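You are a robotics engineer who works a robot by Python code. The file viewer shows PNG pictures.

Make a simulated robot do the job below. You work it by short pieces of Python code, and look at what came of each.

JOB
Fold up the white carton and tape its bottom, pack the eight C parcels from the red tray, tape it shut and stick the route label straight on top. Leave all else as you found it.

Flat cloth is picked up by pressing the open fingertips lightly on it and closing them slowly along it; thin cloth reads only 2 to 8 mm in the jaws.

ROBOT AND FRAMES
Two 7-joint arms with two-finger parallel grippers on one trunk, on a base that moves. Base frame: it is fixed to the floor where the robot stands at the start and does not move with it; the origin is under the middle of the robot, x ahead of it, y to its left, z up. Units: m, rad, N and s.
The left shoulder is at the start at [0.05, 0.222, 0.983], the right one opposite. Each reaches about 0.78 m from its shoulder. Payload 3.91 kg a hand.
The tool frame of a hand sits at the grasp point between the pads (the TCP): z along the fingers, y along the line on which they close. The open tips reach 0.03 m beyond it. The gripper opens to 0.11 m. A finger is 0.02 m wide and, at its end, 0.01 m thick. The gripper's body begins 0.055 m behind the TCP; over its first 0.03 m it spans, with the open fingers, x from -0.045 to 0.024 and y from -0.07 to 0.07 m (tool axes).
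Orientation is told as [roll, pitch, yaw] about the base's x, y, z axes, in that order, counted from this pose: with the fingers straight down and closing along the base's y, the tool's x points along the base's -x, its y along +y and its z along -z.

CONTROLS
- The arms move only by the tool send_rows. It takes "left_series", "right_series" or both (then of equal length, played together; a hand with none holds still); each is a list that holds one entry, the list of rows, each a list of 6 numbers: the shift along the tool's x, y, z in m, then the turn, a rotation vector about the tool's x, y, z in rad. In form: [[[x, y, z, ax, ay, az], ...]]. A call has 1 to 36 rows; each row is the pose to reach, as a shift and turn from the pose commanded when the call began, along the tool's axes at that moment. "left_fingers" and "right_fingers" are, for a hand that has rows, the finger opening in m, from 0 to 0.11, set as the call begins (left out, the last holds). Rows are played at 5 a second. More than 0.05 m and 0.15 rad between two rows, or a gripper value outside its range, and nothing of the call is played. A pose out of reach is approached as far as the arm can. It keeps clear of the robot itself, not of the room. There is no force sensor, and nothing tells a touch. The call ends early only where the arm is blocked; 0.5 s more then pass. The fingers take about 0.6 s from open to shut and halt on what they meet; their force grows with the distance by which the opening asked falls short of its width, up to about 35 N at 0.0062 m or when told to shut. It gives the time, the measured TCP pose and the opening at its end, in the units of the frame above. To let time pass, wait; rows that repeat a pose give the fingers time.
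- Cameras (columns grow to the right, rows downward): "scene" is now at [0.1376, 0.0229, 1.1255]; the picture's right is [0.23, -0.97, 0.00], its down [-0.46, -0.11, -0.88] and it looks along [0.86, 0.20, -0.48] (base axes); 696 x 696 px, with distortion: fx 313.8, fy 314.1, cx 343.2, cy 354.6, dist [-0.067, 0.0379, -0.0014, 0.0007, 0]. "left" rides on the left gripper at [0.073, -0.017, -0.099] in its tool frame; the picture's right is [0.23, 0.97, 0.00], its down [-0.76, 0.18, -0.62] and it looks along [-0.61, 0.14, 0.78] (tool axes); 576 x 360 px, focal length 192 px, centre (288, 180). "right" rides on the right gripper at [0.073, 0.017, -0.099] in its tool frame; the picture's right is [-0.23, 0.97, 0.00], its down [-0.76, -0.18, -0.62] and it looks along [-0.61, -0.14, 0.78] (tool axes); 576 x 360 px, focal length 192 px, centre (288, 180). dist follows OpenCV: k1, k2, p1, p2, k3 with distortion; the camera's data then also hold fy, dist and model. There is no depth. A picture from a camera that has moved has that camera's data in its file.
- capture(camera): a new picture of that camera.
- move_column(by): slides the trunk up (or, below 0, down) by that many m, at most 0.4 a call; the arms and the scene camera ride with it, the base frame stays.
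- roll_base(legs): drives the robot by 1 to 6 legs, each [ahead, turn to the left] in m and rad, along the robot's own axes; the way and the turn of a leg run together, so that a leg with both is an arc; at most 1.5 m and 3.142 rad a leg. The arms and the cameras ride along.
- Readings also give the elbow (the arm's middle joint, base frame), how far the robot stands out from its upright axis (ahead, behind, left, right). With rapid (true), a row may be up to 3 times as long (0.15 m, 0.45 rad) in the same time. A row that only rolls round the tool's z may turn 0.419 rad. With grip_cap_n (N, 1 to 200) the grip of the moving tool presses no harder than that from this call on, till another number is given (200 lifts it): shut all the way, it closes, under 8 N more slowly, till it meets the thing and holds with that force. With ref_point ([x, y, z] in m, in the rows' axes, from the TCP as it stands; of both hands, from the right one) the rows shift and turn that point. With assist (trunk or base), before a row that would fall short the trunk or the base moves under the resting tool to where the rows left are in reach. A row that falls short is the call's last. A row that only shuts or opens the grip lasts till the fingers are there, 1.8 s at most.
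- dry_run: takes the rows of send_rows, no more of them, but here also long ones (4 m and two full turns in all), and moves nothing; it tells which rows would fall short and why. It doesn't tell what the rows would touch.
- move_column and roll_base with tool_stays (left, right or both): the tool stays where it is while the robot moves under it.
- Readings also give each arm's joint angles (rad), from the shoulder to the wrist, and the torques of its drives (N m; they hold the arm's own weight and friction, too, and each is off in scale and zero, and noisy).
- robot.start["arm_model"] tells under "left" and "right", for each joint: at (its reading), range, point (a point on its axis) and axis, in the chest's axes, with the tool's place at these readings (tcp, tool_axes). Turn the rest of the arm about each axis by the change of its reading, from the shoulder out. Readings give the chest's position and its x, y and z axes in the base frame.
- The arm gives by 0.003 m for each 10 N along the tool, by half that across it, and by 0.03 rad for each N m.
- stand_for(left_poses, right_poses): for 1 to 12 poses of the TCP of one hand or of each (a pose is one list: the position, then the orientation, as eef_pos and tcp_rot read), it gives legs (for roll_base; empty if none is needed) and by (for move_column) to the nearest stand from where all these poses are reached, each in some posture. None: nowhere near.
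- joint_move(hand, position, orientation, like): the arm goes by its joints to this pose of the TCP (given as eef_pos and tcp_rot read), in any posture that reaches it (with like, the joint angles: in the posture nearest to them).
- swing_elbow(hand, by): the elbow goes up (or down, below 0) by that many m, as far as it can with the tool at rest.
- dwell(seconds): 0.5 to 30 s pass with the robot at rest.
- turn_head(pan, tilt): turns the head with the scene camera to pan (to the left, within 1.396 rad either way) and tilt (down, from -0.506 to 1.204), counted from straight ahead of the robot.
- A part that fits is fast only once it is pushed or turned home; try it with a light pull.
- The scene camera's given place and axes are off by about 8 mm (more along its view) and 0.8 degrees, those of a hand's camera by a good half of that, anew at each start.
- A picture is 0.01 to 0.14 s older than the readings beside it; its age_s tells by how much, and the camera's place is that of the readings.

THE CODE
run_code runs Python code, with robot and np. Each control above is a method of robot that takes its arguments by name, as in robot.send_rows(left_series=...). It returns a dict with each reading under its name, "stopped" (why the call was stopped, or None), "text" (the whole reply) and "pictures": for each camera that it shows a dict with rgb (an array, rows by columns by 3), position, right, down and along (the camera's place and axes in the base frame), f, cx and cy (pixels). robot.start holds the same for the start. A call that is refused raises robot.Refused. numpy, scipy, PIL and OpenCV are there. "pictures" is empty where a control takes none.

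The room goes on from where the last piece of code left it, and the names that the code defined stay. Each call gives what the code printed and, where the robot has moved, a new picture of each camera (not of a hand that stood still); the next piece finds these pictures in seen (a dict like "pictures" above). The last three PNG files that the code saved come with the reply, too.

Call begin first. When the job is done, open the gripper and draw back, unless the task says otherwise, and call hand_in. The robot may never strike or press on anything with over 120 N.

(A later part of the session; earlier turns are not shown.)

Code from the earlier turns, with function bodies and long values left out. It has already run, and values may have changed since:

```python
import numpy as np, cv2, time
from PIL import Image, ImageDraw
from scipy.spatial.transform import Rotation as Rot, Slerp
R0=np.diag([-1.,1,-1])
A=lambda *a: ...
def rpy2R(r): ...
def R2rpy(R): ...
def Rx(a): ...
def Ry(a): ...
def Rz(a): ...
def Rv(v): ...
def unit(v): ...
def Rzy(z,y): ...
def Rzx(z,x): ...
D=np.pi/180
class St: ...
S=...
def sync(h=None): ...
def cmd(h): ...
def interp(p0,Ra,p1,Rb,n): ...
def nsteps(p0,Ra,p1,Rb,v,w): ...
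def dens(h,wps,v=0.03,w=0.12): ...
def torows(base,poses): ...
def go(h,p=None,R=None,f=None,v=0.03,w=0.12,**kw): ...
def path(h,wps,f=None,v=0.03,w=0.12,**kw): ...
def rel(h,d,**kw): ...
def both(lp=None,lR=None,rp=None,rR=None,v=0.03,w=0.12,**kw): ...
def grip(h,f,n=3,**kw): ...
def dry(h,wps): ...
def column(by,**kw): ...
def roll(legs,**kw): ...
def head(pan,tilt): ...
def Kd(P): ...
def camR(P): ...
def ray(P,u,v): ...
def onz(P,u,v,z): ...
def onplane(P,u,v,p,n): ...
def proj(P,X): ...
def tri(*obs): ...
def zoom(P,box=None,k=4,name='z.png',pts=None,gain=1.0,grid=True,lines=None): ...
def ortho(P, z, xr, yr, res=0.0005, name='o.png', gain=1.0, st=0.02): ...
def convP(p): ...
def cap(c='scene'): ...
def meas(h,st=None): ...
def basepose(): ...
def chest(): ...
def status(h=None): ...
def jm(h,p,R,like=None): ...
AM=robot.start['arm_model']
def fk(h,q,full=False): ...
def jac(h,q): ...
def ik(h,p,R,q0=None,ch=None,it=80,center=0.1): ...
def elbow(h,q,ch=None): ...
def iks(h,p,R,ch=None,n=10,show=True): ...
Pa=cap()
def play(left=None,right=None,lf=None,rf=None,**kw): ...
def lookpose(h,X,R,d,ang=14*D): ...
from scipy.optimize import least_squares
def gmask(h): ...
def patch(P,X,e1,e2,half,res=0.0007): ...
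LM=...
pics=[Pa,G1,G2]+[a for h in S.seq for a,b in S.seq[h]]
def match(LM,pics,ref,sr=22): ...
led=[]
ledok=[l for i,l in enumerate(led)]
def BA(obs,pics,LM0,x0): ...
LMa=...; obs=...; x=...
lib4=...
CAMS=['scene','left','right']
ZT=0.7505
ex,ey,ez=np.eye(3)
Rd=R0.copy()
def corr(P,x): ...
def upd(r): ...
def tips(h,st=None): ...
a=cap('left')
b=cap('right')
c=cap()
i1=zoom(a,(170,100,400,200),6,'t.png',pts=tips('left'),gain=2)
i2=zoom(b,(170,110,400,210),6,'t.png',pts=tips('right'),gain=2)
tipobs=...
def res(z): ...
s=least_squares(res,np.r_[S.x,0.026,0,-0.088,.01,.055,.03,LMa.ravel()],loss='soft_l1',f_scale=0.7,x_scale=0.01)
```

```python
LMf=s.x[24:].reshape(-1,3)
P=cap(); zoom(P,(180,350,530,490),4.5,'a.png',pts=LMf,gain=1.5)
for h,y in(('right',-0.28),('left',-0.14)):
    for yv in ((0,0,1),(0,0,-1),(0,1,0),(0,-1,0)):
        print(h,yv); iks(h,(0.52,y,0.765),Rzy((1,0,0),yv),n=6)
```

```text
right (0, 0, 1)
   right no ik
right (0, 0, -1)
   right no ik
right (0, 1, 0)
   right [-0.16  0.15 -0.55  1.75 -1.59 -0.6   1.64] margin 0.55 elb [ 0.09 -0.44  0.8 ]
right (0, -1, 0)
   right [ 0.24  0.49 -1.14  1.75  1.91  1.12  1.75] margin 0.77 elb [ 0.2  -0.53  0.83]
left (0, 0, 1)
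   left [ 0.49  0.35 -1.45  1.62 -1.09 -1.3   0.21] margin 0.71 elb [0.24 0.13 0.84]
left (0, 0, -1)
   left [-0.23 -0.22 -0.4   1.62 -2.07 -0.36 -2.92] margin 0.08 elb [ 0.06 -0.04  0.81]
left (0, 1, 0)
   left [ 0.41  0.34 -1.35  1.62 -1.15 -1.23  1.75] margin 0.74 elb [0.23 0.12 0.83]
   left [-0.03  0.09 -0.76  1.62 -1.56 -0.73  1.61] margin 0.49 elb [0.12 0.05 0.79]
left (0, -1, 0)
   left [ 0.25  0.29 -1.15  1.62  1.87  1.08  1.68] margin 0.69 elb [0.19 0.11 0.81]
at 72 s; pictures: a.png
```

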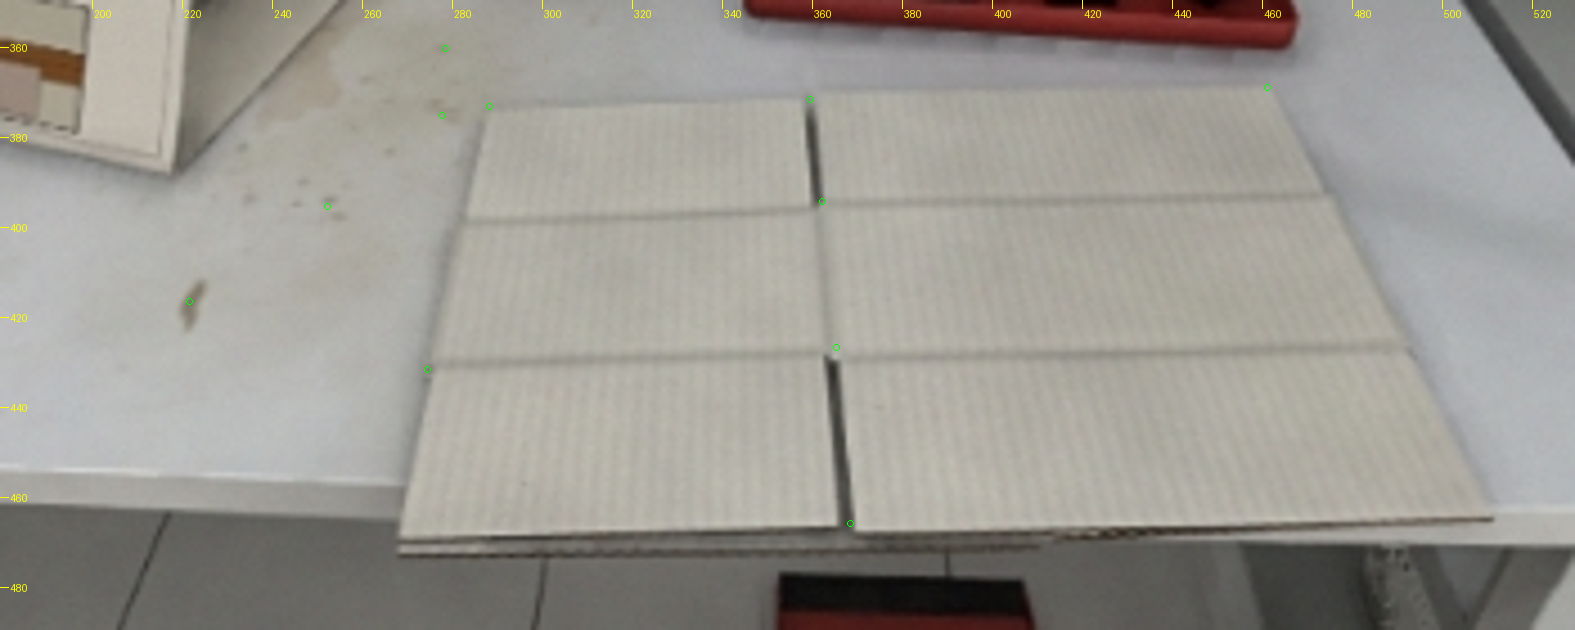

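```python
lib5=r'''
PSI=np.arange(-180,180,6)*D
def aik(h,p,R,ch=None):
    """all solutions over elbow swivel; returns q[branch,psi,7], margin[branch,psi], elbow[psi,3]"""
    cp,cR=ch or chest(); s=1 if h=='left' else -1
    p=cR.T@(np.array(p,float)-cp); R=cR.T@R; Sh=A(0.05,s*0.2222,0); W=p-0.19*R[:,2]-Sh
    a=A(0.02,0,-0.2976); b=A(-0.02,0,-0.288); la,lb=np.linalg.norm(a),np.linalg.norm(b); d=np.linalg.norm(W)
    c=(d*d-la*la-lb*lb)/(2*la*lb)
    if abs(c)>1: return None
    q4=np.arccos(c)+np.arctan2(.02,.2976)+np.arctan2(.02,.288)
    R4=Ry(-q4); w=a+R4@b; n=W/d
    f0=np.column_stack([w/d,ey,np.cross(w/d,ey)])
    dn=unit(-ez+n*n[2]+1e-6*ex); yv=np.cross(n,dn)
    f1=np.column_stack([n,yv,np.cross(n,yv)])
    if (f1@f0.T@a)@dn<0: f1=np.column_stack([n,-yv,np.cross(n,-yv)])
    Rs=Rot.from_rotvec(np.outer(PSI*s,n))*Rot.from_matrix(f1@f0.T)
    e=Rs.as_euler('YXZ'); wr=lambda x:(x+np.pi)%(2*np.pi)-np.pi
    Rw=(Rs*Rot.from_matrix(R4)).inv()*Rot.from_matrix(R@R0); g=Rw.as_euler('ZYZ')
    out=[]
    for sh in (e,np.c_[wr(e[:,0]+np.pi),wr(np.pi-e[:,1]),wr(e[:,2]+np.pi)]):
        for gg in (g,np.c_[wr(g[:,0]+np.pi),-g[:,1],wr(g[:,2]+np.pi)]):
            out.append(np.c_[-sh[:,0],s*sh[:,1],s*sh[:,2],np.full(len(PSI),q4),s*gg[:,0],-gg[:,1],s*gg[:,2]])
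    q=np.array(out); lim=np.array(AM[h]['range'])
    m=np.minimum(q-lim[:,0],lim[:,1]-q); m[...,3]=min(lim[3,1]-q4,q4-0.2)
    return q,m.min(-1),(Rs.apply(a)+Sh)@cR.T+cp
def reach(h,p,R,ch=None,show=True):
    r=aik(h,p,R,ch)
    if r is None:
        if show: print('  ',h,'too far')
        return []
    q,m,el=r; out=[]
    for sg in(-1,1):
        mm=np.where(q[...,5]*sg>0,m,-9); b,k=np.unravel_index((mm-0.001*np.abs(PSI-1.0)).argmax(),mm.shape)
        ok=PSI[(mm>0.03).any(0)]/D
        out.append((q[b,k],mm[b,k]))
        if show: print('  ',h,np.round(q[b,k],2),'m %.2f'%mm[b,k],'psi %d'%(PSI[k]/D),'ok',(int(ok.min()),int(ok.max()),len(ok)*6) if len(ok) else None,'elb',np.round(el[k],2))
    return out
def mkch(x,y,t,z): return A(x,y,z),Rz(t)
'''
open('lib5.py','w').write(lib5); exec(lib5)
import warnings; warnings.filterwarnings('ignore')
for h in('left','right'):
    o=reach(h,*meas(h)); cp,cR=chest(); print(cp+cR@fk(h,o[0][0])[0],meas(h)[0],np.abs(cR@fk(h,o[1][0])[1]-meas(h)[1]).max())
for h,y in(('right',-0.28),('left',-0.14)):
    for yv in ((0,0,1),(0,0,-1),(0,1,0),(0,-1,0)):
        print(h,yv); reach(h,(0.52,y,0.765),Rzy((1,0,0),yv))
```

```text
left [ 0.16  1.33 -0.16  2.27  1.39 -1.72  0.71] m 0.24 psi 78 ok (-144, 150, 102) elb [0.13 0.33 1.02]
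   left [ 0.16  1.33 -0.16  2.27 -1.75  1.72 -2.43] m 0.24 psi 78 ok (-144, 150, 102) elb [0.13 0.33 1.02]
[0.3638 0.1601 0.872 ] [0.3637 0.1601 0.872 ] 0.0001070692205702552
   right [ 0.64  1.15 -0.67  2.35  1.34 -1.82  1.01] m 0.16 psi 72 ok (66, 144, 84) elb [ 0.22 -0.67  0.99]
   right [ 0.64  1.15 -0.67  2.35 -1.81  1.82 -2.13] m 0.16 psi 72 ok (66, 144, 84) elb [ 0.22 -0.67  0.99]
[ 0.3805 -0.4381  0.8681] [ 0.3806 -0.438   0.8681] 9.163708113796298e-05
right (0, 0, 1)
   right [ 0.94  0.48 -2.03  1.75 -0.76 -1.65 -2.61] m 0.35 psi 90 ok (-29, 119, 102) elb [ 0.34 -0.52  0.92]
   right [ 0.31  0.52 -1.23  1.75  1.96  1.18  0.21] m 0.77 psi 48 ok (-36, 119, 162) elb [ 0.21 -0.53  0.84]
right (0, 0, -1)
   right [ 0.31  0.52 -1.23  1.75 -1.18 -1.18  0.21] m 0.77 psi 48 ok (-29, 119, 156) elb [ 0.21 -0.53  0.84]
   right [ 0.94  0.48 -2.03  1.75  2.38  1.65 -2.61] m 0.35 psi 90 ok (-36, 119, 108) elb [ 0.34 -0.52  0.92]
right (0, 1, 0)
   right [ 0.31  0.52 -1.23  1.75 -1.18 -1.18  1.78] m 0.77 psi 48 ok (-29, 119, 156) elb [ 0.21 -0.53  0.84]
   right [ 0.31  0.52 -1.23  1.75  1.96  1.18 -1.36] m 0.77 psi 48 ok (-36, 119, 162) elb [ 0.21 -0.53  0.84]
right (0, -1, 0)
   right [ 0.31  0.52 -1.23  1.75 -1.18 -1.18 -1.36] m 0.77 psi 48 ok (-29, 119, 156) elb [ 0.21 -0.53  0.84]
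   right [ 0.31  0.52 -1.23  1.75  1.96  1.18  1.78] m 0.77 psi 48 ok (-36, 119, 162) elb [ 0.21 -0.53  0.84]
left (0, 0, 1)
   left [ 0.46  0.35 -1.42  1.62 -1.11 -1.27  0.2 ] m 0.73 psi 48 ok (-36, 119, 162) elb [0.24 0.12 0.84]
   left [ 0.93  0.28 -2.01  1.62  2.43  1.64 -2.66] m 0.34 psi 84 ok (-36, 108, 84) elb [0.33 0.11 0.91]
left (0, 0, -1)
   left [ 0.93  0.28 -2.01  1.62 -0.71 -1.64 -2.66] m 0.34 psi 84 ok (-36, 119, 96) elb [0.33 0.11 0.91]
   left [ 0.46  0.35 -1.42  1.62  2.03  1.27  0.2 ] m 0.73 psi 48 ok (-36, 108, 150) elb [0.24 0.12 0.84]
left (0, 1, 0)
   left [ 0.46  0.35 -1.42  1.62 -1.11 -1.27  1.77] m 0.73 psi 48 ok (-36, 119, 162) elb [0.24 0.12 0.84]
   left [ 0.46  0.35 -1.42  1.62  2.03  1.27 -1.37] m 0.73 psi 48 ok (-36, 108, 150) elb [0.24 0.12 0.84]
left (0, -1, 0)
   left [ 0.46  0.35 -1.42  1.62 -1.11 -1.27 -1.37] m 0.73 psi 48 ok (-36, 119, 162) elb [0.24 0.12 0.84]
   left [ 0.46  0.35 -1.42  1.62  2.03  1.27  1.77] m 0.73 psi 48 ok (-36, 108, 150) elb [0.24 0.12 0.84]
at 72 s; pictures: none, as the robot has not moved
```

```python
Rh=Rzy((1,0,0),(0,0,1)); Rhd=Rzy((1,0,0),(0,1,0))
wp=[((0.46,-0.36,0.80),Rzy((1,0,-1),(0,1,0))),((0.48,-0.30,0.77),Rzy((1,0,0),(0,1,1))),((0.485,-0.27,0.745),Rh)]
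r=dry('right',wp)
if 'every row' in r['text']:
    path('right',wp,v=0.035); status('right'); E1=cap('right')
    im=zoom(E1,(200,0,400,240),6,'a.png',gain=1.8)
```

```text
right hand would fall short: row 1, 2, 3 (row 1: joint 5 at its end (1 is at the shoulder); short by 0.01 m and 0.052 rad; another posture of the arm reaches the last pose; with assist the robot looks for a place from which the rows are in reach)
at 72 s; pictures: scene
```

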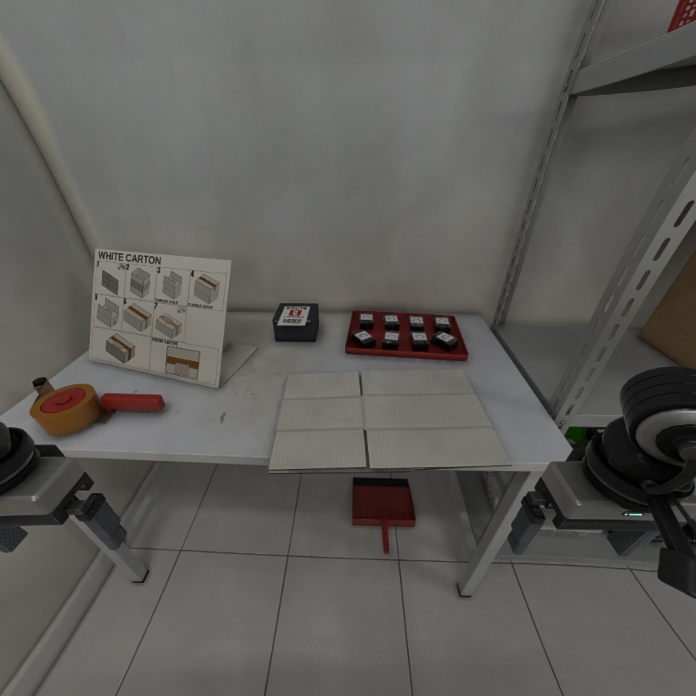

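```python
o=reach('right',(0.40,-0.40,0.89),Rd)
jm('right',(0.40,-0.40,0.89),Rd,like=o[0][0]); status('right')
RhR=Rzy((1,0,0),(0,0,-1)); RhL=Rzy((1,0,0),(0,0,1))
wp=[((0.46,-0.30,0.80),Rzy((1,0,-1),(0,1,0))),((0.48,-0.22,0.77),Rzy((1,0,0),(0,1,-1))),((0.485,-0.17,0.775),RhR)]
r=dry('right',wp)
if 'every row' in r['text']:
    path('right',wp,v=0.035); status('right'); E1=cap('right')
    im=zoom(E1,(200,0,400,240),6,'a.png',gain=1.8)
```

```text
right [ 1.13  1.08 -1.12  2.29  1.45 -1.75  1.19] m 0.22 psi 78 ok (66, 138, 78) elb [ 0.28 -0.66  1.03]
   right [ 1.13  1.08 -1.12  2.29 -1.69  1.75 -1.96] m 0.22 psi 78 ok (66, 138, 78) elb [ 0.28 -0.66  1.03]
right p [ 0.3994 -0.4004  0.89  ] z [-0. -0. -1.] y [-0.  1. -0.] w 0.11 err mm [0. 0. 0.] deg [0. 0. 0.] 
   q [1.133, 1.079, -1.115, 2.288, 1.461, -1.754, 1.183] elb [ 0.274 -0.656  1.029] tq [11.0, 3.07, 3.37, 0.57, -0.01, 0.18, -0.02]
t 77.1 base [ 0.0672 -0.186   0.029 ] chest z 1.0881
every row is in reach
right p [ 0.4876 -0.1704  0.7758] z [1. 0. 0.] y [ 0.  0. -1.] w 0.11 err mm [ 2.6 -0.4  0.8] deg [ 0.2 -0.2  0. ] 
   q [0.874, 0.162, -1.986, 1.63, -0.698, -1.791, 0.387] elb [ 0.345 -0.431  0.896] tq [12.39, -2.68, 2.54, 1.93, -1.09, -0.41, 0.02]
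t 82.3 base [ 0.0672 -0.186   0.029 ] chest z 1.0908
at 82 s; pictures: scene, right, a.png
```

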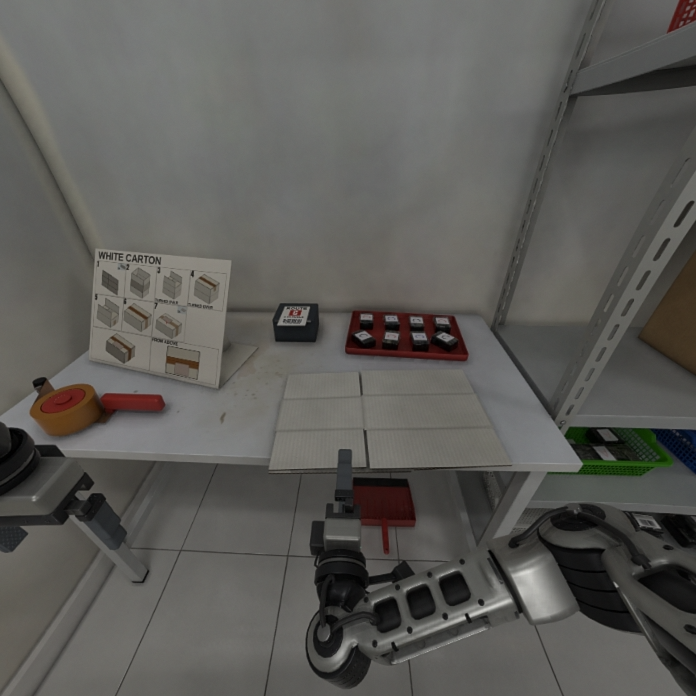

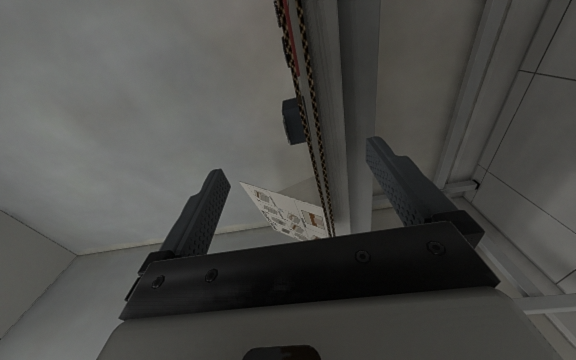

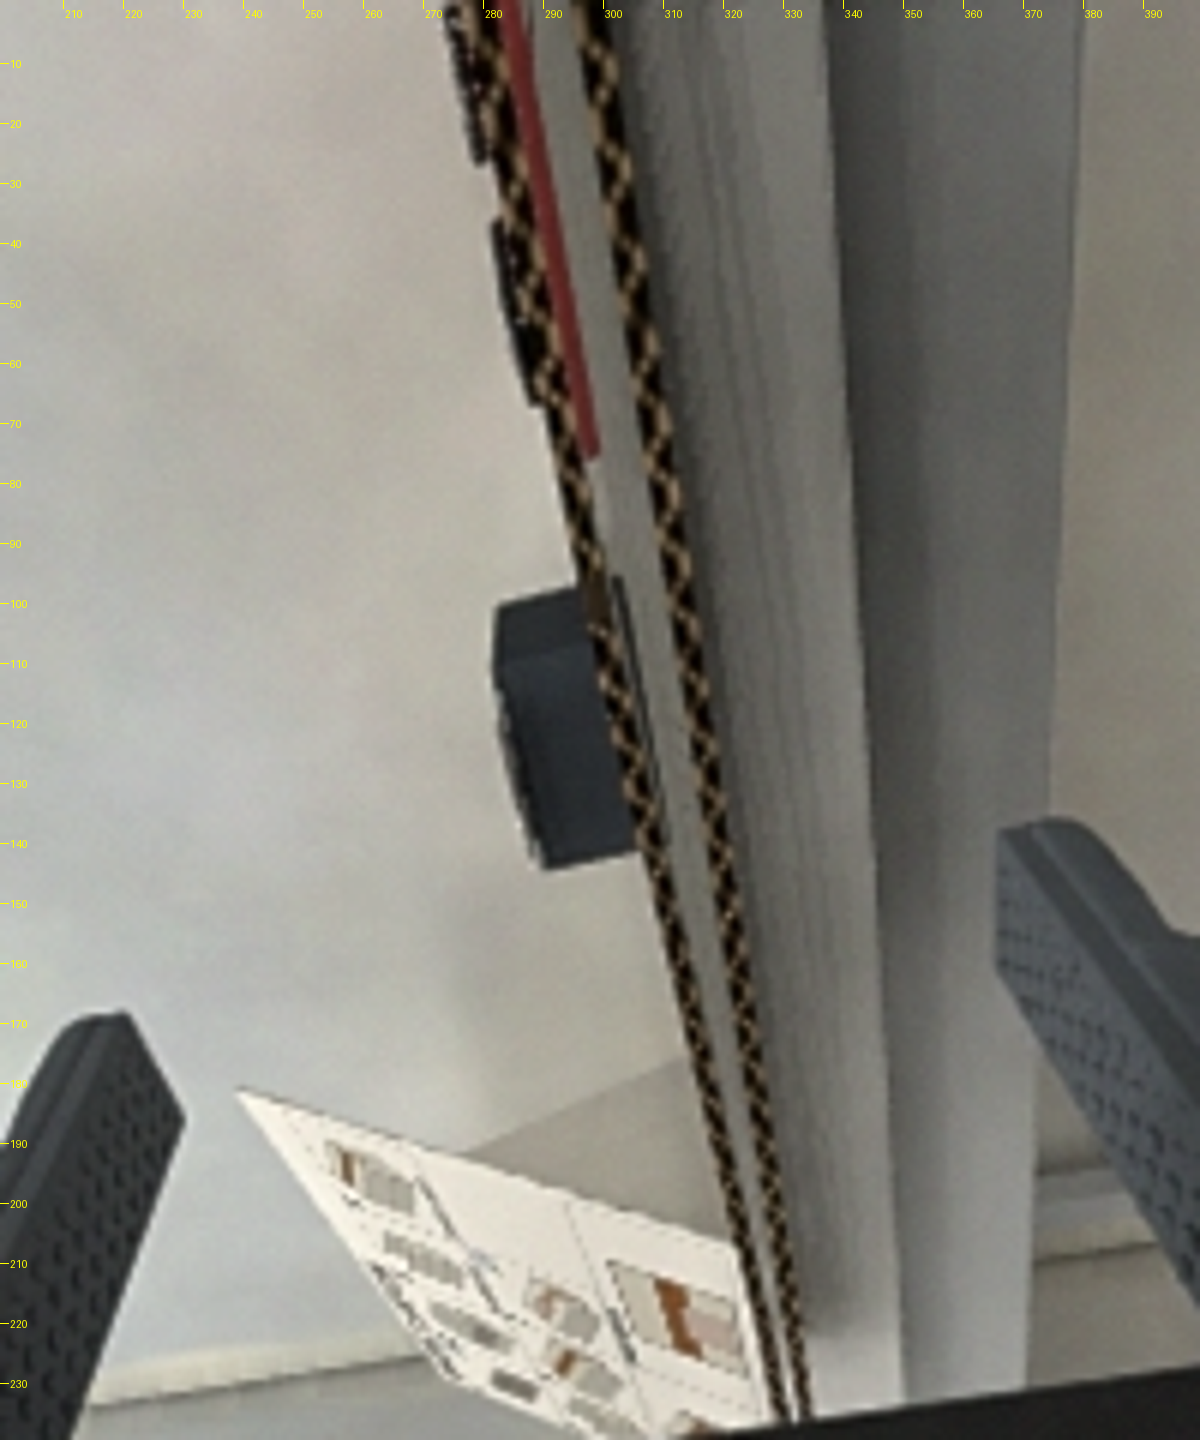

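```python
for uv in [(296.5,98),(300,97.3),(309,95.5),(313,94.7)]: print(onplane(E1,*uv,(0.541,0,0),ex))
RLs=Rzy((0,0,-1),(1,0,0)); RRs=Rzy((0,0,-1),(-1,0,0))
path('right',[((0.46,-0.28,0.80),Rzy((1,0,-0.5),(0,1,-1))),((0.46,-0.40,0.90),Rd)],v=0.04)
go('left',(0.42,0.08,0.90),Rd,v=0.04)
roll([[0.16,-0.03]]); column(0.05); head(0,0.75); status()
reach('left',(0.67,0.01,0.80),Rx(-20*D)@RLs); reach('right',(0.68,-0.48,0.79),RRs); reach('right',(0.68,-0.2,0.90),Rx(-25*D)@RRs)
dry('left',[((0.67,0.03,0.84),Rx(-20*D)@RLs)]); dry('right',[((0.68,-0.49,0.84),RRs)])
```

```text
[ 0.541  -0.2119  0.7593]
[ 0.541  -0.2118  0.7567]
[ 0.541  -0.2115  0.7499]
[ 0.541  -0.2113  0.747 ]
left p [0.591  0.0749 0.9508] z [ 0.  0. -1.] y [0.02 1.   0.  ] w 0.11 err mm [-0.2  0.1  0.5] deg [-0.  -0.1  0. ] 
   q [1.518, 1.155, -1.515, 2.147, 1.555, -1.588, 0.963] elb [0.414 0.302 1.134] tq [8.57, -0.09, 6.27, -0.07, 0.13, -0.02, 0.09]
right p [ 0.6174 -0.4083  0.9506] z [ 0.  0. -1.] y [0.02 1.   0.  ] w 0.11 err mm [-0.1  0.5 -0.3] deg [-0.  -0.1  0.1] 
   q [1.136, 0.951, -1.049, 2.051, 1.421, -1.82, 1.04] elb [ 0.452 -0.638  1.072] tq [13.35, 2.45, 3.63, 0.48, -0.02, 0.07, 0.05]
t 91.5 base [ 0.2252 -0.1852  0.002 ] chest z 1.1411
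   left [ 1.14  0.89 -1.52  1.65  1.55 -1.08 -0.88] m 0.86 psi 90 ok (12, 132, 126) elb [0.46 0.26 1.06]
   left [ 0.91  0.86 -1.2   1.65 -1.73  1.23  2.24] m 0.76 psi 78 ok (12, 132, 126) elb [0.45 0.25 1.02]
   right [ 1.23  0.95 -1.63  1.59  1.36 -1.24 -0.89] m 0.77 psi 96 ok (-138, 132, 156) elb [ 0.46 -0.64  1.08]
   right [ 1.23  0.95 -1.63  1.59 -1.78  1.24  2.25] m 0.75 psi 96 ok (-138, 132, 156) elb [ 0.46 -0.64  1.08]
   right [ 1.69 -0.05 -1.99  1.26  1.69 -1.63 -0.31] m 0.35 psi 114 ok (84, 156, 78) elb [ 0.57 -0.37  1.17]
   right [ 1.85 -0.15 -2.23  1.26 -1.19  1.44  2.79] m 0.22 psi 132 ok (84, 156, 78) elb [ 0.56 -0.35  1.21]
every row is in reach
every row is in reach
at 92 s; pictures: scene, right, left
```

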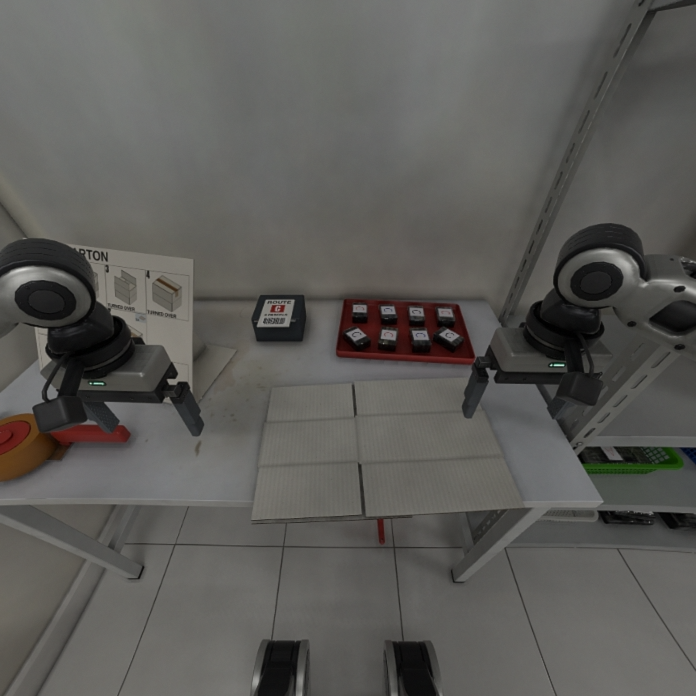

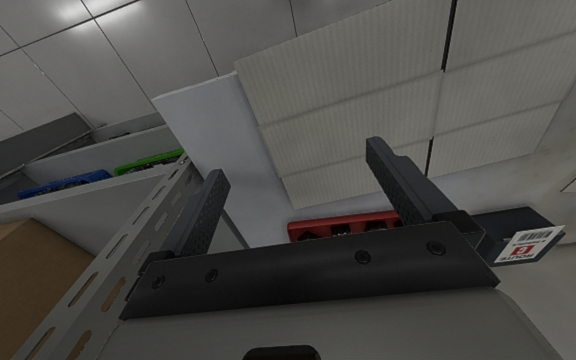

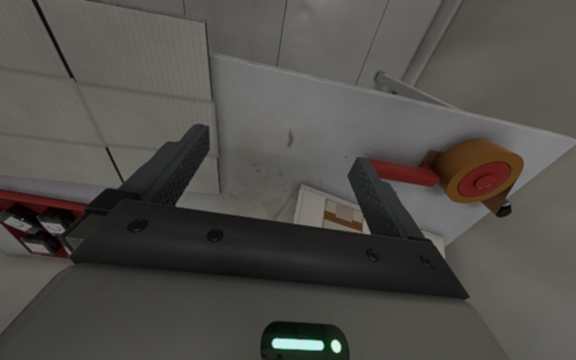

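```python
Ps=cap(); Pr=cap('right'); Pl=cap('left')
ortho(Ps,0.760,(0.5,0.88),(-0.52,0.05),res=0.0004,st=0.02,gain=1.5,name='a.png')
ortho(Pr,0.762,(0.5,0.88),(-0.52,-0.15),res=0.0005,st=0.02,gain=1.5,name='b.png')
ortho(Pl,0.757,(0.5,0.88),(-0.3,0.07),res=0.0005,st=0.02,gain=1.5,name='c.png')
for uv in [(575,440),(640,335),(696,250),(696,300)]: print(onplane(Ps,*uv,(0,-0.64,0),ey))
```

```text
[ 0.6907 -0.64    0.7301]
[ 0.7286 -0.64    0.9688]
[ 0.7489 -0.64    1.0951]
[ 0.7033 -0.64    1.0479]
at 92 s; pictures: a.png, b.png, c.png
```

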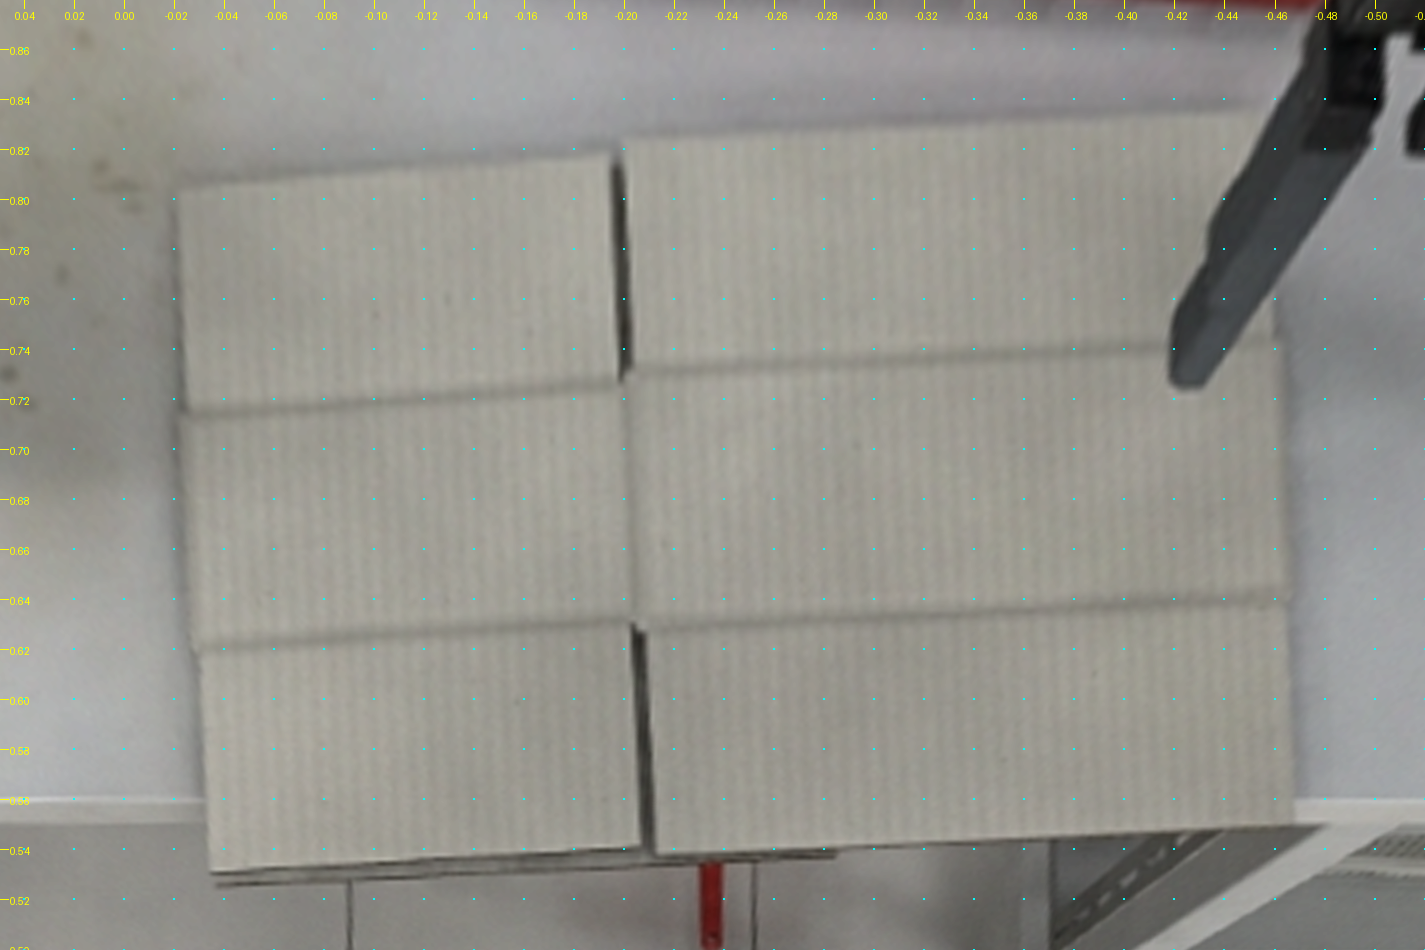

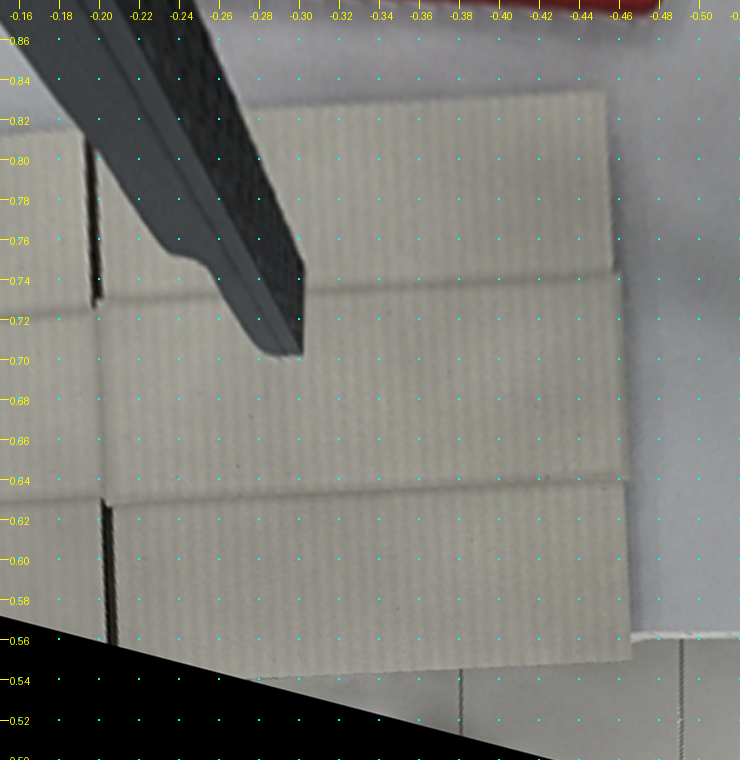

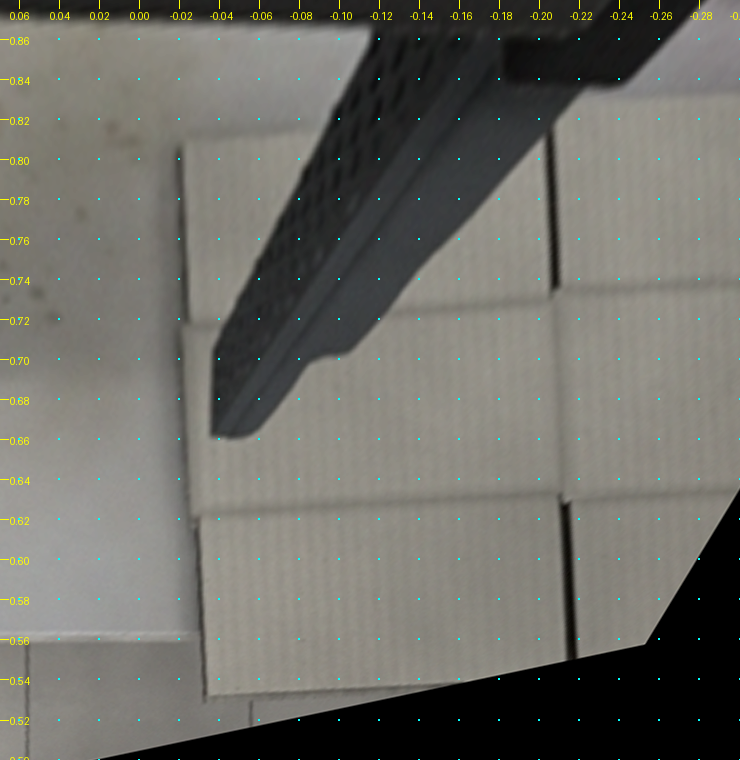

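```python
yaw=2.3*D; av=Rz(yaw)@A(0,-1,0); Pf0=A(0.670,-0.0225,ZT); Wc,Lc=0.180,0.260
RL=Rz(yaw)@RLs; RR=Rz(yaw)@RRs
pl=Pf0-av*0.014+ez*0.03; pr=Pf0+av*(Wc+Lc+0.016)+ez*0.03
both(lp=pl+ez*0.05,lR=RL,rp=pr+ez*0.05,rR=RR,lf=0.05,rf=0.05,v=0.035); status()
both(lp=pl+ez*0.008,rp=pr+ez*0.008,v=0.012); status()
for dz in (0.004,0.002,0.0,-0.002):
    go('left',pl+ez*dz); print(dz,(meas('left')[0]-cmd('left')[0])*1000,S.last['left_joint torques'])
```

```text
left p [ 0.67   -0.0088  0.83  ] z [-0. -0. -1.] y [ 1.    0.04 -0.  ] w 0.0502 err mm [ 0.6 -0.3 -0.5] deg [-0.1  0.1  0.2] 
   q [1.356, 0.724, -1.676, 1.719, 1.374, -1.351, -0.506] elb [0.507 0.221 1.086] tq [11.96, 0.59, 6.52, 1.28, 0.07, 0.07, 0.1]
right p [ 0.6878 -0.4769  0.8296] z [-0. -0. -1.] y [-1.   -0.04  0.  ] w 0.0503 err mm [-0.5  1.2 -0.9] deg [-0.1  0.1  0.1] 
   q [1.045, 0.944, -1.234, 1.625, 1.269, -1.491, -0.97] elb [ 0.45  -0.636  1.052] tq [14.34, 4.06, 3.87, 1.22, -0.15, 0.11, 0.1]
t 94.9 base [ 0.2251 -0.1852  0.002 ] chest z 1.1379
left p [ 0.6706 -0.0085  0.7872] z [ 0. -0. -1.] y [ 1.    0.05 -0.  ] w 0.0502 err mm [ 1.2 -0.  -1.3] deg [-0.1 -0.   0.3] 
   q [1.278, 0.693, -1.7, 1.651, 1.312, -1.276, -0.518] elb [0.504 0.215 1.067] tq [12.41, 0.62, 6.22, 1.5, 0.11, -0.07, 0.09]
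right p [ 0.6877 -0.4787  0.7876] z [-0. -0. -1.] y [-1.   -0.04  0.  ] w 0.0503 err mm [-0.6 -0.6 -0.9] deg [-0.   0.1  0. ] 
   q [0.979, 0.909, -1.258, 1.553, 1.22, -1.403, -0.99] elb [ 0.449 -0.631  1.033] tq [14.8, 4.09, 3.73, 1.42, -0.06, 0.05, 0.09]
t 96.2 base [ 0.2251 -0.1852  0.002 ] chest z 1.1379
0.004 [2.2459 0.1535 0.7   ] [11.69, 0.71, 6.45, 1.42, 0.14, 0.01, 0.04]
0.002 [ 1.7023  0.4075 -0.1   ] [11.78, 0.03, 5.99, 1.09, 0.05, 0.07, 0.07]
0.0 [ 1.738  -0.9337  0.5   ] [11.66, 0.73, 6.22, 1.18, 0.06, 0.1, 0.02]
-0.002 [1.6659 0.0933 2.    ] [10.29, -0.37, 5.57, 0.77, 0.1, 0.24, -0.01]
at 98 s; pictures: scene, right, left
```

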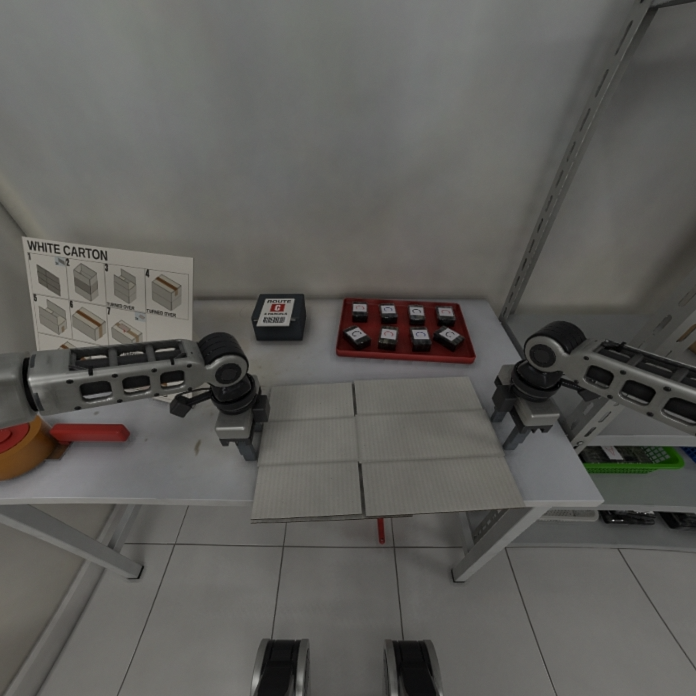

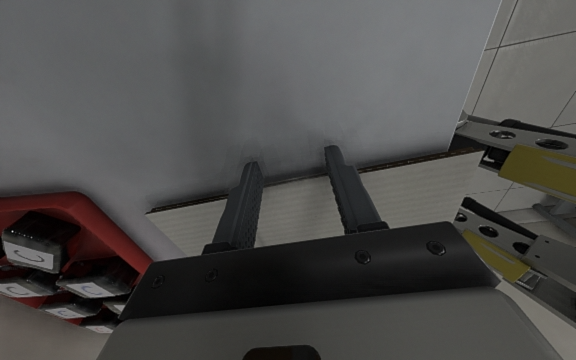

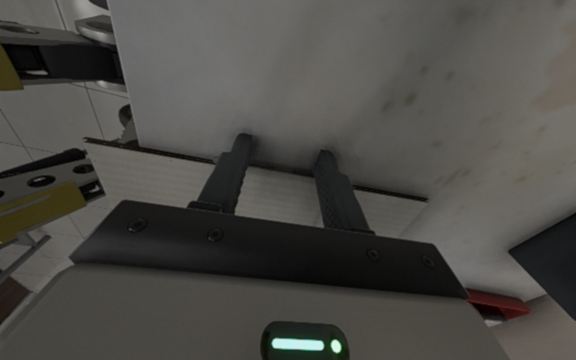

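```python
go('left',pl+ez*(-0.0005)+av*0.003)
go('right',pr+ez*0.003,v=0.005)
go('right',pr+ez*0.003-av*0.009,v=0.002); status()
go('right',pr+ez*0.006-av*0.014,v=0.002); status()
P=cap(); zoom(P,(200,340,580,540),4,'a.png',gain=1.5)
```

```text
left p [ 0.6705 -0.0111  0.7801] z [-0. -0. -1.] y [ 1.    0.04 -0.  ] w 0.0499 err mm [0.9 0.4 0.1] deg [-0.1  0.1  0.2] 
   q [1.26, 0.675, -1.703, 1.632, 1.299, -1.265, -0.515] elb [0.509 0.209 1.062] tq [12.04, -0.52, 6.62, 1.95, 0.46, 0.46, 0.07]
right p [ 0.6876 -0.4704  0.7824] z [-0. -0. -1.] y [-1.   -0.04  0.  ] w 0.0503 err mm [-0.3 -1.3 -1.1] deg [-0.2  0.2  0.1] 
   q [0.974, 0.887, -1.264, 1.553, 1.203, -1.401, -0.969] elb [ 0.452 -0.624  1.031] tq [15.57, 1.11, 3.68, 2.08, 0.55, 0.54, 0.23]
t 100.9 base [ 0.2252 -0.1852  0.002 ] chest z 1.1379
left p [ 0.6701 -0.0095  0.7801] z [-0.  0. -1.] y [ 1.    0.04 -0.  ] w 0.0499 err mm [0.5 2.  0.1] deg [0.3 0.  0.2] 
   q [1.262, 0.677, -1.705, 1.632, 1.297, -1.269, -0.517] elb [0.511 0.21  1.061] tq [11.96, -2.15, 7.21, 2.39, 0.65, 1.01, 0.12]
right p [ 0.6864 -0.4686  0.7859] z [-0.   -0.01 -1.  ] y [-1.   -0.04  0.  ] w 0.0503 err mm [-1.4 -4.5 -0.6] deg [-0.7  0.1  0.1] 
   q [0.977, 0.885, -1.264, 1.562, 1.197, -1.414, -0.958] elb [ 0.45 -0.62  1.03] tq [15.1, -0.79, 4.0, 2.81, 1.04, 1.0, 0.24]
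t 101.9 base [ 0.2252 -0.1852  0.002 ] chest z 1.1379
at 102 s; pictures: scene, right, a.png
```

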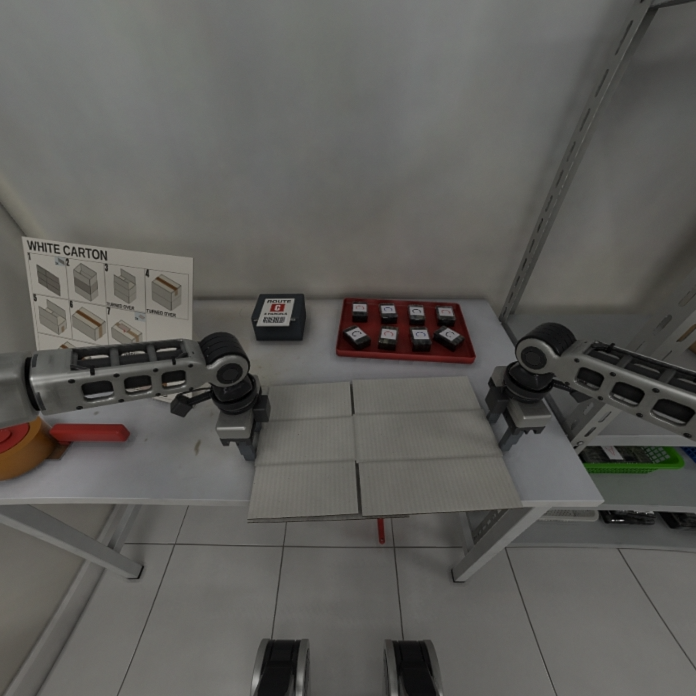

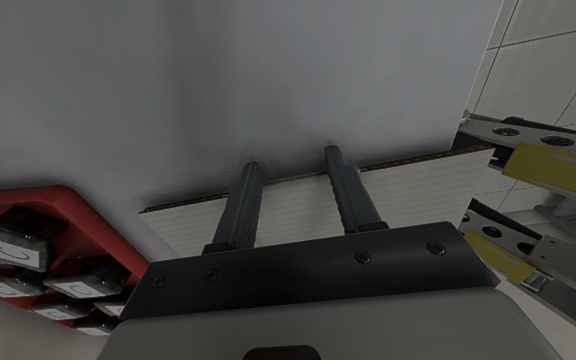

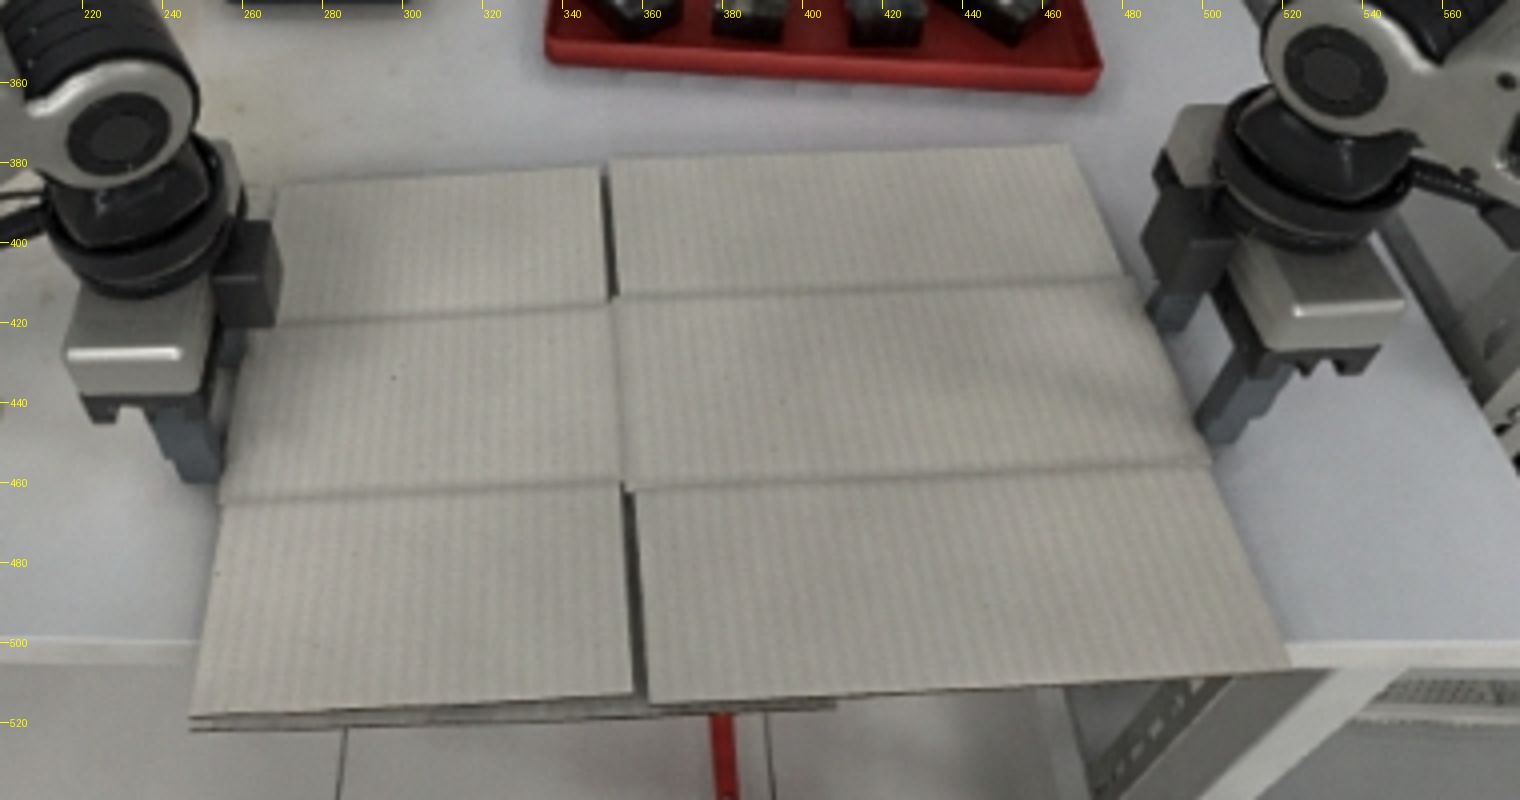

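```python
pr0=cmd('right')[0].copy(); th0=4*D
def arc(th): return pr0+av*Wc*(np.cos(th)-np.cos(th0))+ez*Wc*(np.sin(th)-np.sin(th0))
play(right=[(arc(t*D),RR) for t in np.arange(5,25.1,1.5)]); status()
P=cap(); zoom(P,(200,320,580,540),4,'a.png',gain=1.5)
```

```text
left p [ 0.671  -0.0084  0.7802] z [-0.    0.01 -1.  ] y [ 1.    0.04 -0.  ] w 0.0499 err mm [1.5 3.1 0.2] deg [0.7 0.  0.2] 
   q [1.262, 0.675, -1.707, 1.628, 1.293, -1.272, -0.515] elb [0.509 0.21  1.066] tq [11.57, -3.59, 7.85, 3.37, 1.1, 1.55, 0.09]
right p [ 0.6872 -0.4543  0.8478] z [-0.   -0.02 -1.  ] y [-1.   -0.04  0.  ] w 0.0503 err mm [ 0.1 -5.9 -0.8] deg [-1.   0.1  0. ] 
   q [1.086, 0.902, -1.239, 1.665, 1.262, -1.553, -0.888] elb [ 0.457 -0.627  1.052] tq [14.45, -3.72, 3.85, 3.17, 1.88, 1.81, 0.28]
t 105.0 base [ 0.2252 -0.1852  0.002 ] chest z 1.1408
at 105 s; pictures: scene, right, a.png
```

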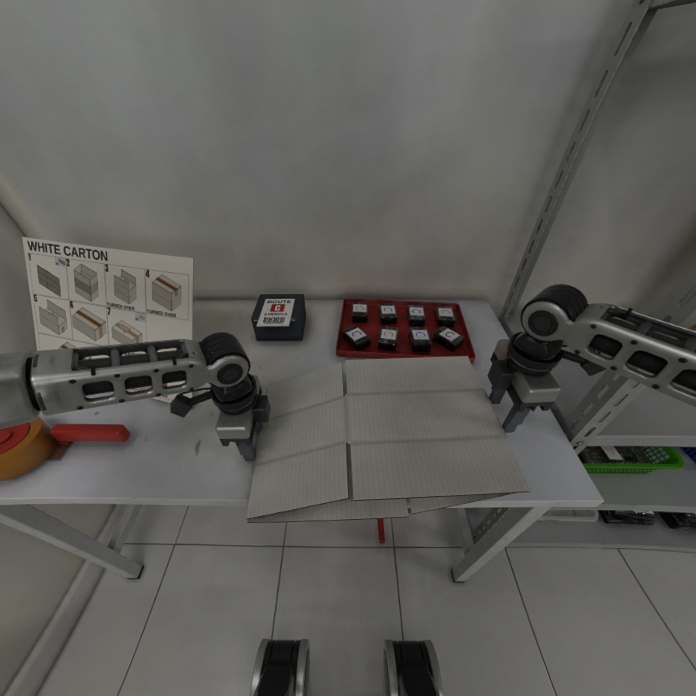

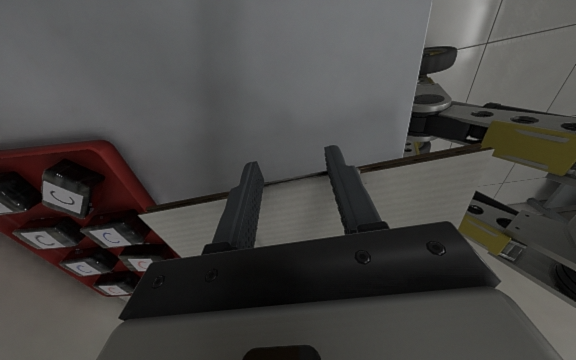

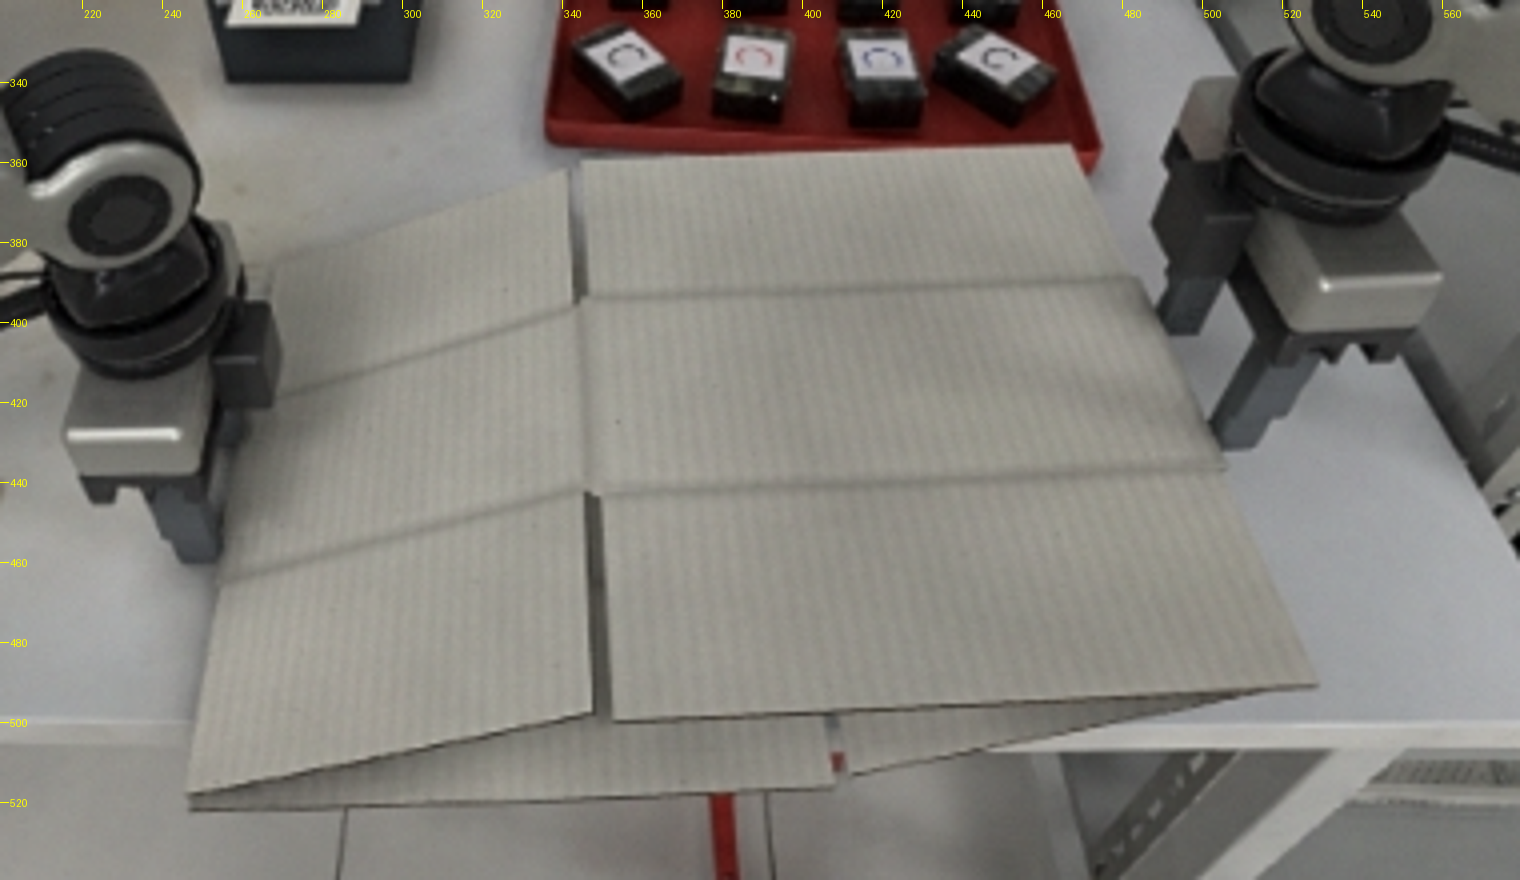

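```python
def tq(h): return np.array(S.last[h+'_joint torques'])
for t1 in (30,35,40,45):
    play(right=[(arc(t*D),RR) for t in np.linspace(t1-3.3,t1,3)]); print(t1,np.round((meas('right')[0]-cmd('right')[0])*1000,1),tq('right'),tq('left')[5])
P45=cap()
for t in (43,41,39,37,35,32,29,26):
    go('right',arc(t*D)+av*0.006,v=0.005); print(t,np.round((meas('right')[0]-cmd('right')[0])*1000,1),tq('right'),tq('left')[5])
    if tq('right')[5]<0.25: break
P=cap(); zoom(P,(200,300,580,540),3,'a.png',gain=1.5)
```

```text
30 [ 0.7 -5.5  0.5] [14.19 -3.61  3.87  2.71  1.69  1.94  0.2 ] 1.68
35 [ 0.4 -6.1  2.2] [13.46 -4.23  3.43  2.72  1.76  2.11  0.27] 1.76
40 [-0.8 -5.7  3.1] [12.94 -5.16  3.08  2.22  1.72  2.49  0.19] 1.82
45 [ 1.2 -1.2 -0.1] [13.32 -0.48  3.58  1.75  0.89  1.11  0.22] 1.53
43 [1.3 0.4 1.6] [15.7   1.65  4.18  1.31  0.3   0.44  0.05] 0.44
41 [-1.1  0.1 -0. ] [15.62  1.53  3.86  1.14  0.32  0.4   0.02] 0.34
39 [ 0.3 -0.8  0.7] [14.66  1.61  3.86  1.54  0.24  0.45  0.14] 0.3
37 [ 0.4 -0.9  0.3] [15.54  2.29  4.15  1.29  0.14  0.28  0.08] 0.23
35 [ 1.   0.1 -0.8] [15.2   2.2   3.86  1.14  0.15  0.39  0.04] 0.22
32 [-0.4 -1.6  1. ] [14.52  1.83  3.7   1.27  0.34  0.43  0.03] 0.26
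29 [ 0.  -1.1 -0.6] [15.05  2.7   3.89  1.12  0.08  0.23  0.01] 0.17
at 115 s; pictures: scene, right, left, a.png
```

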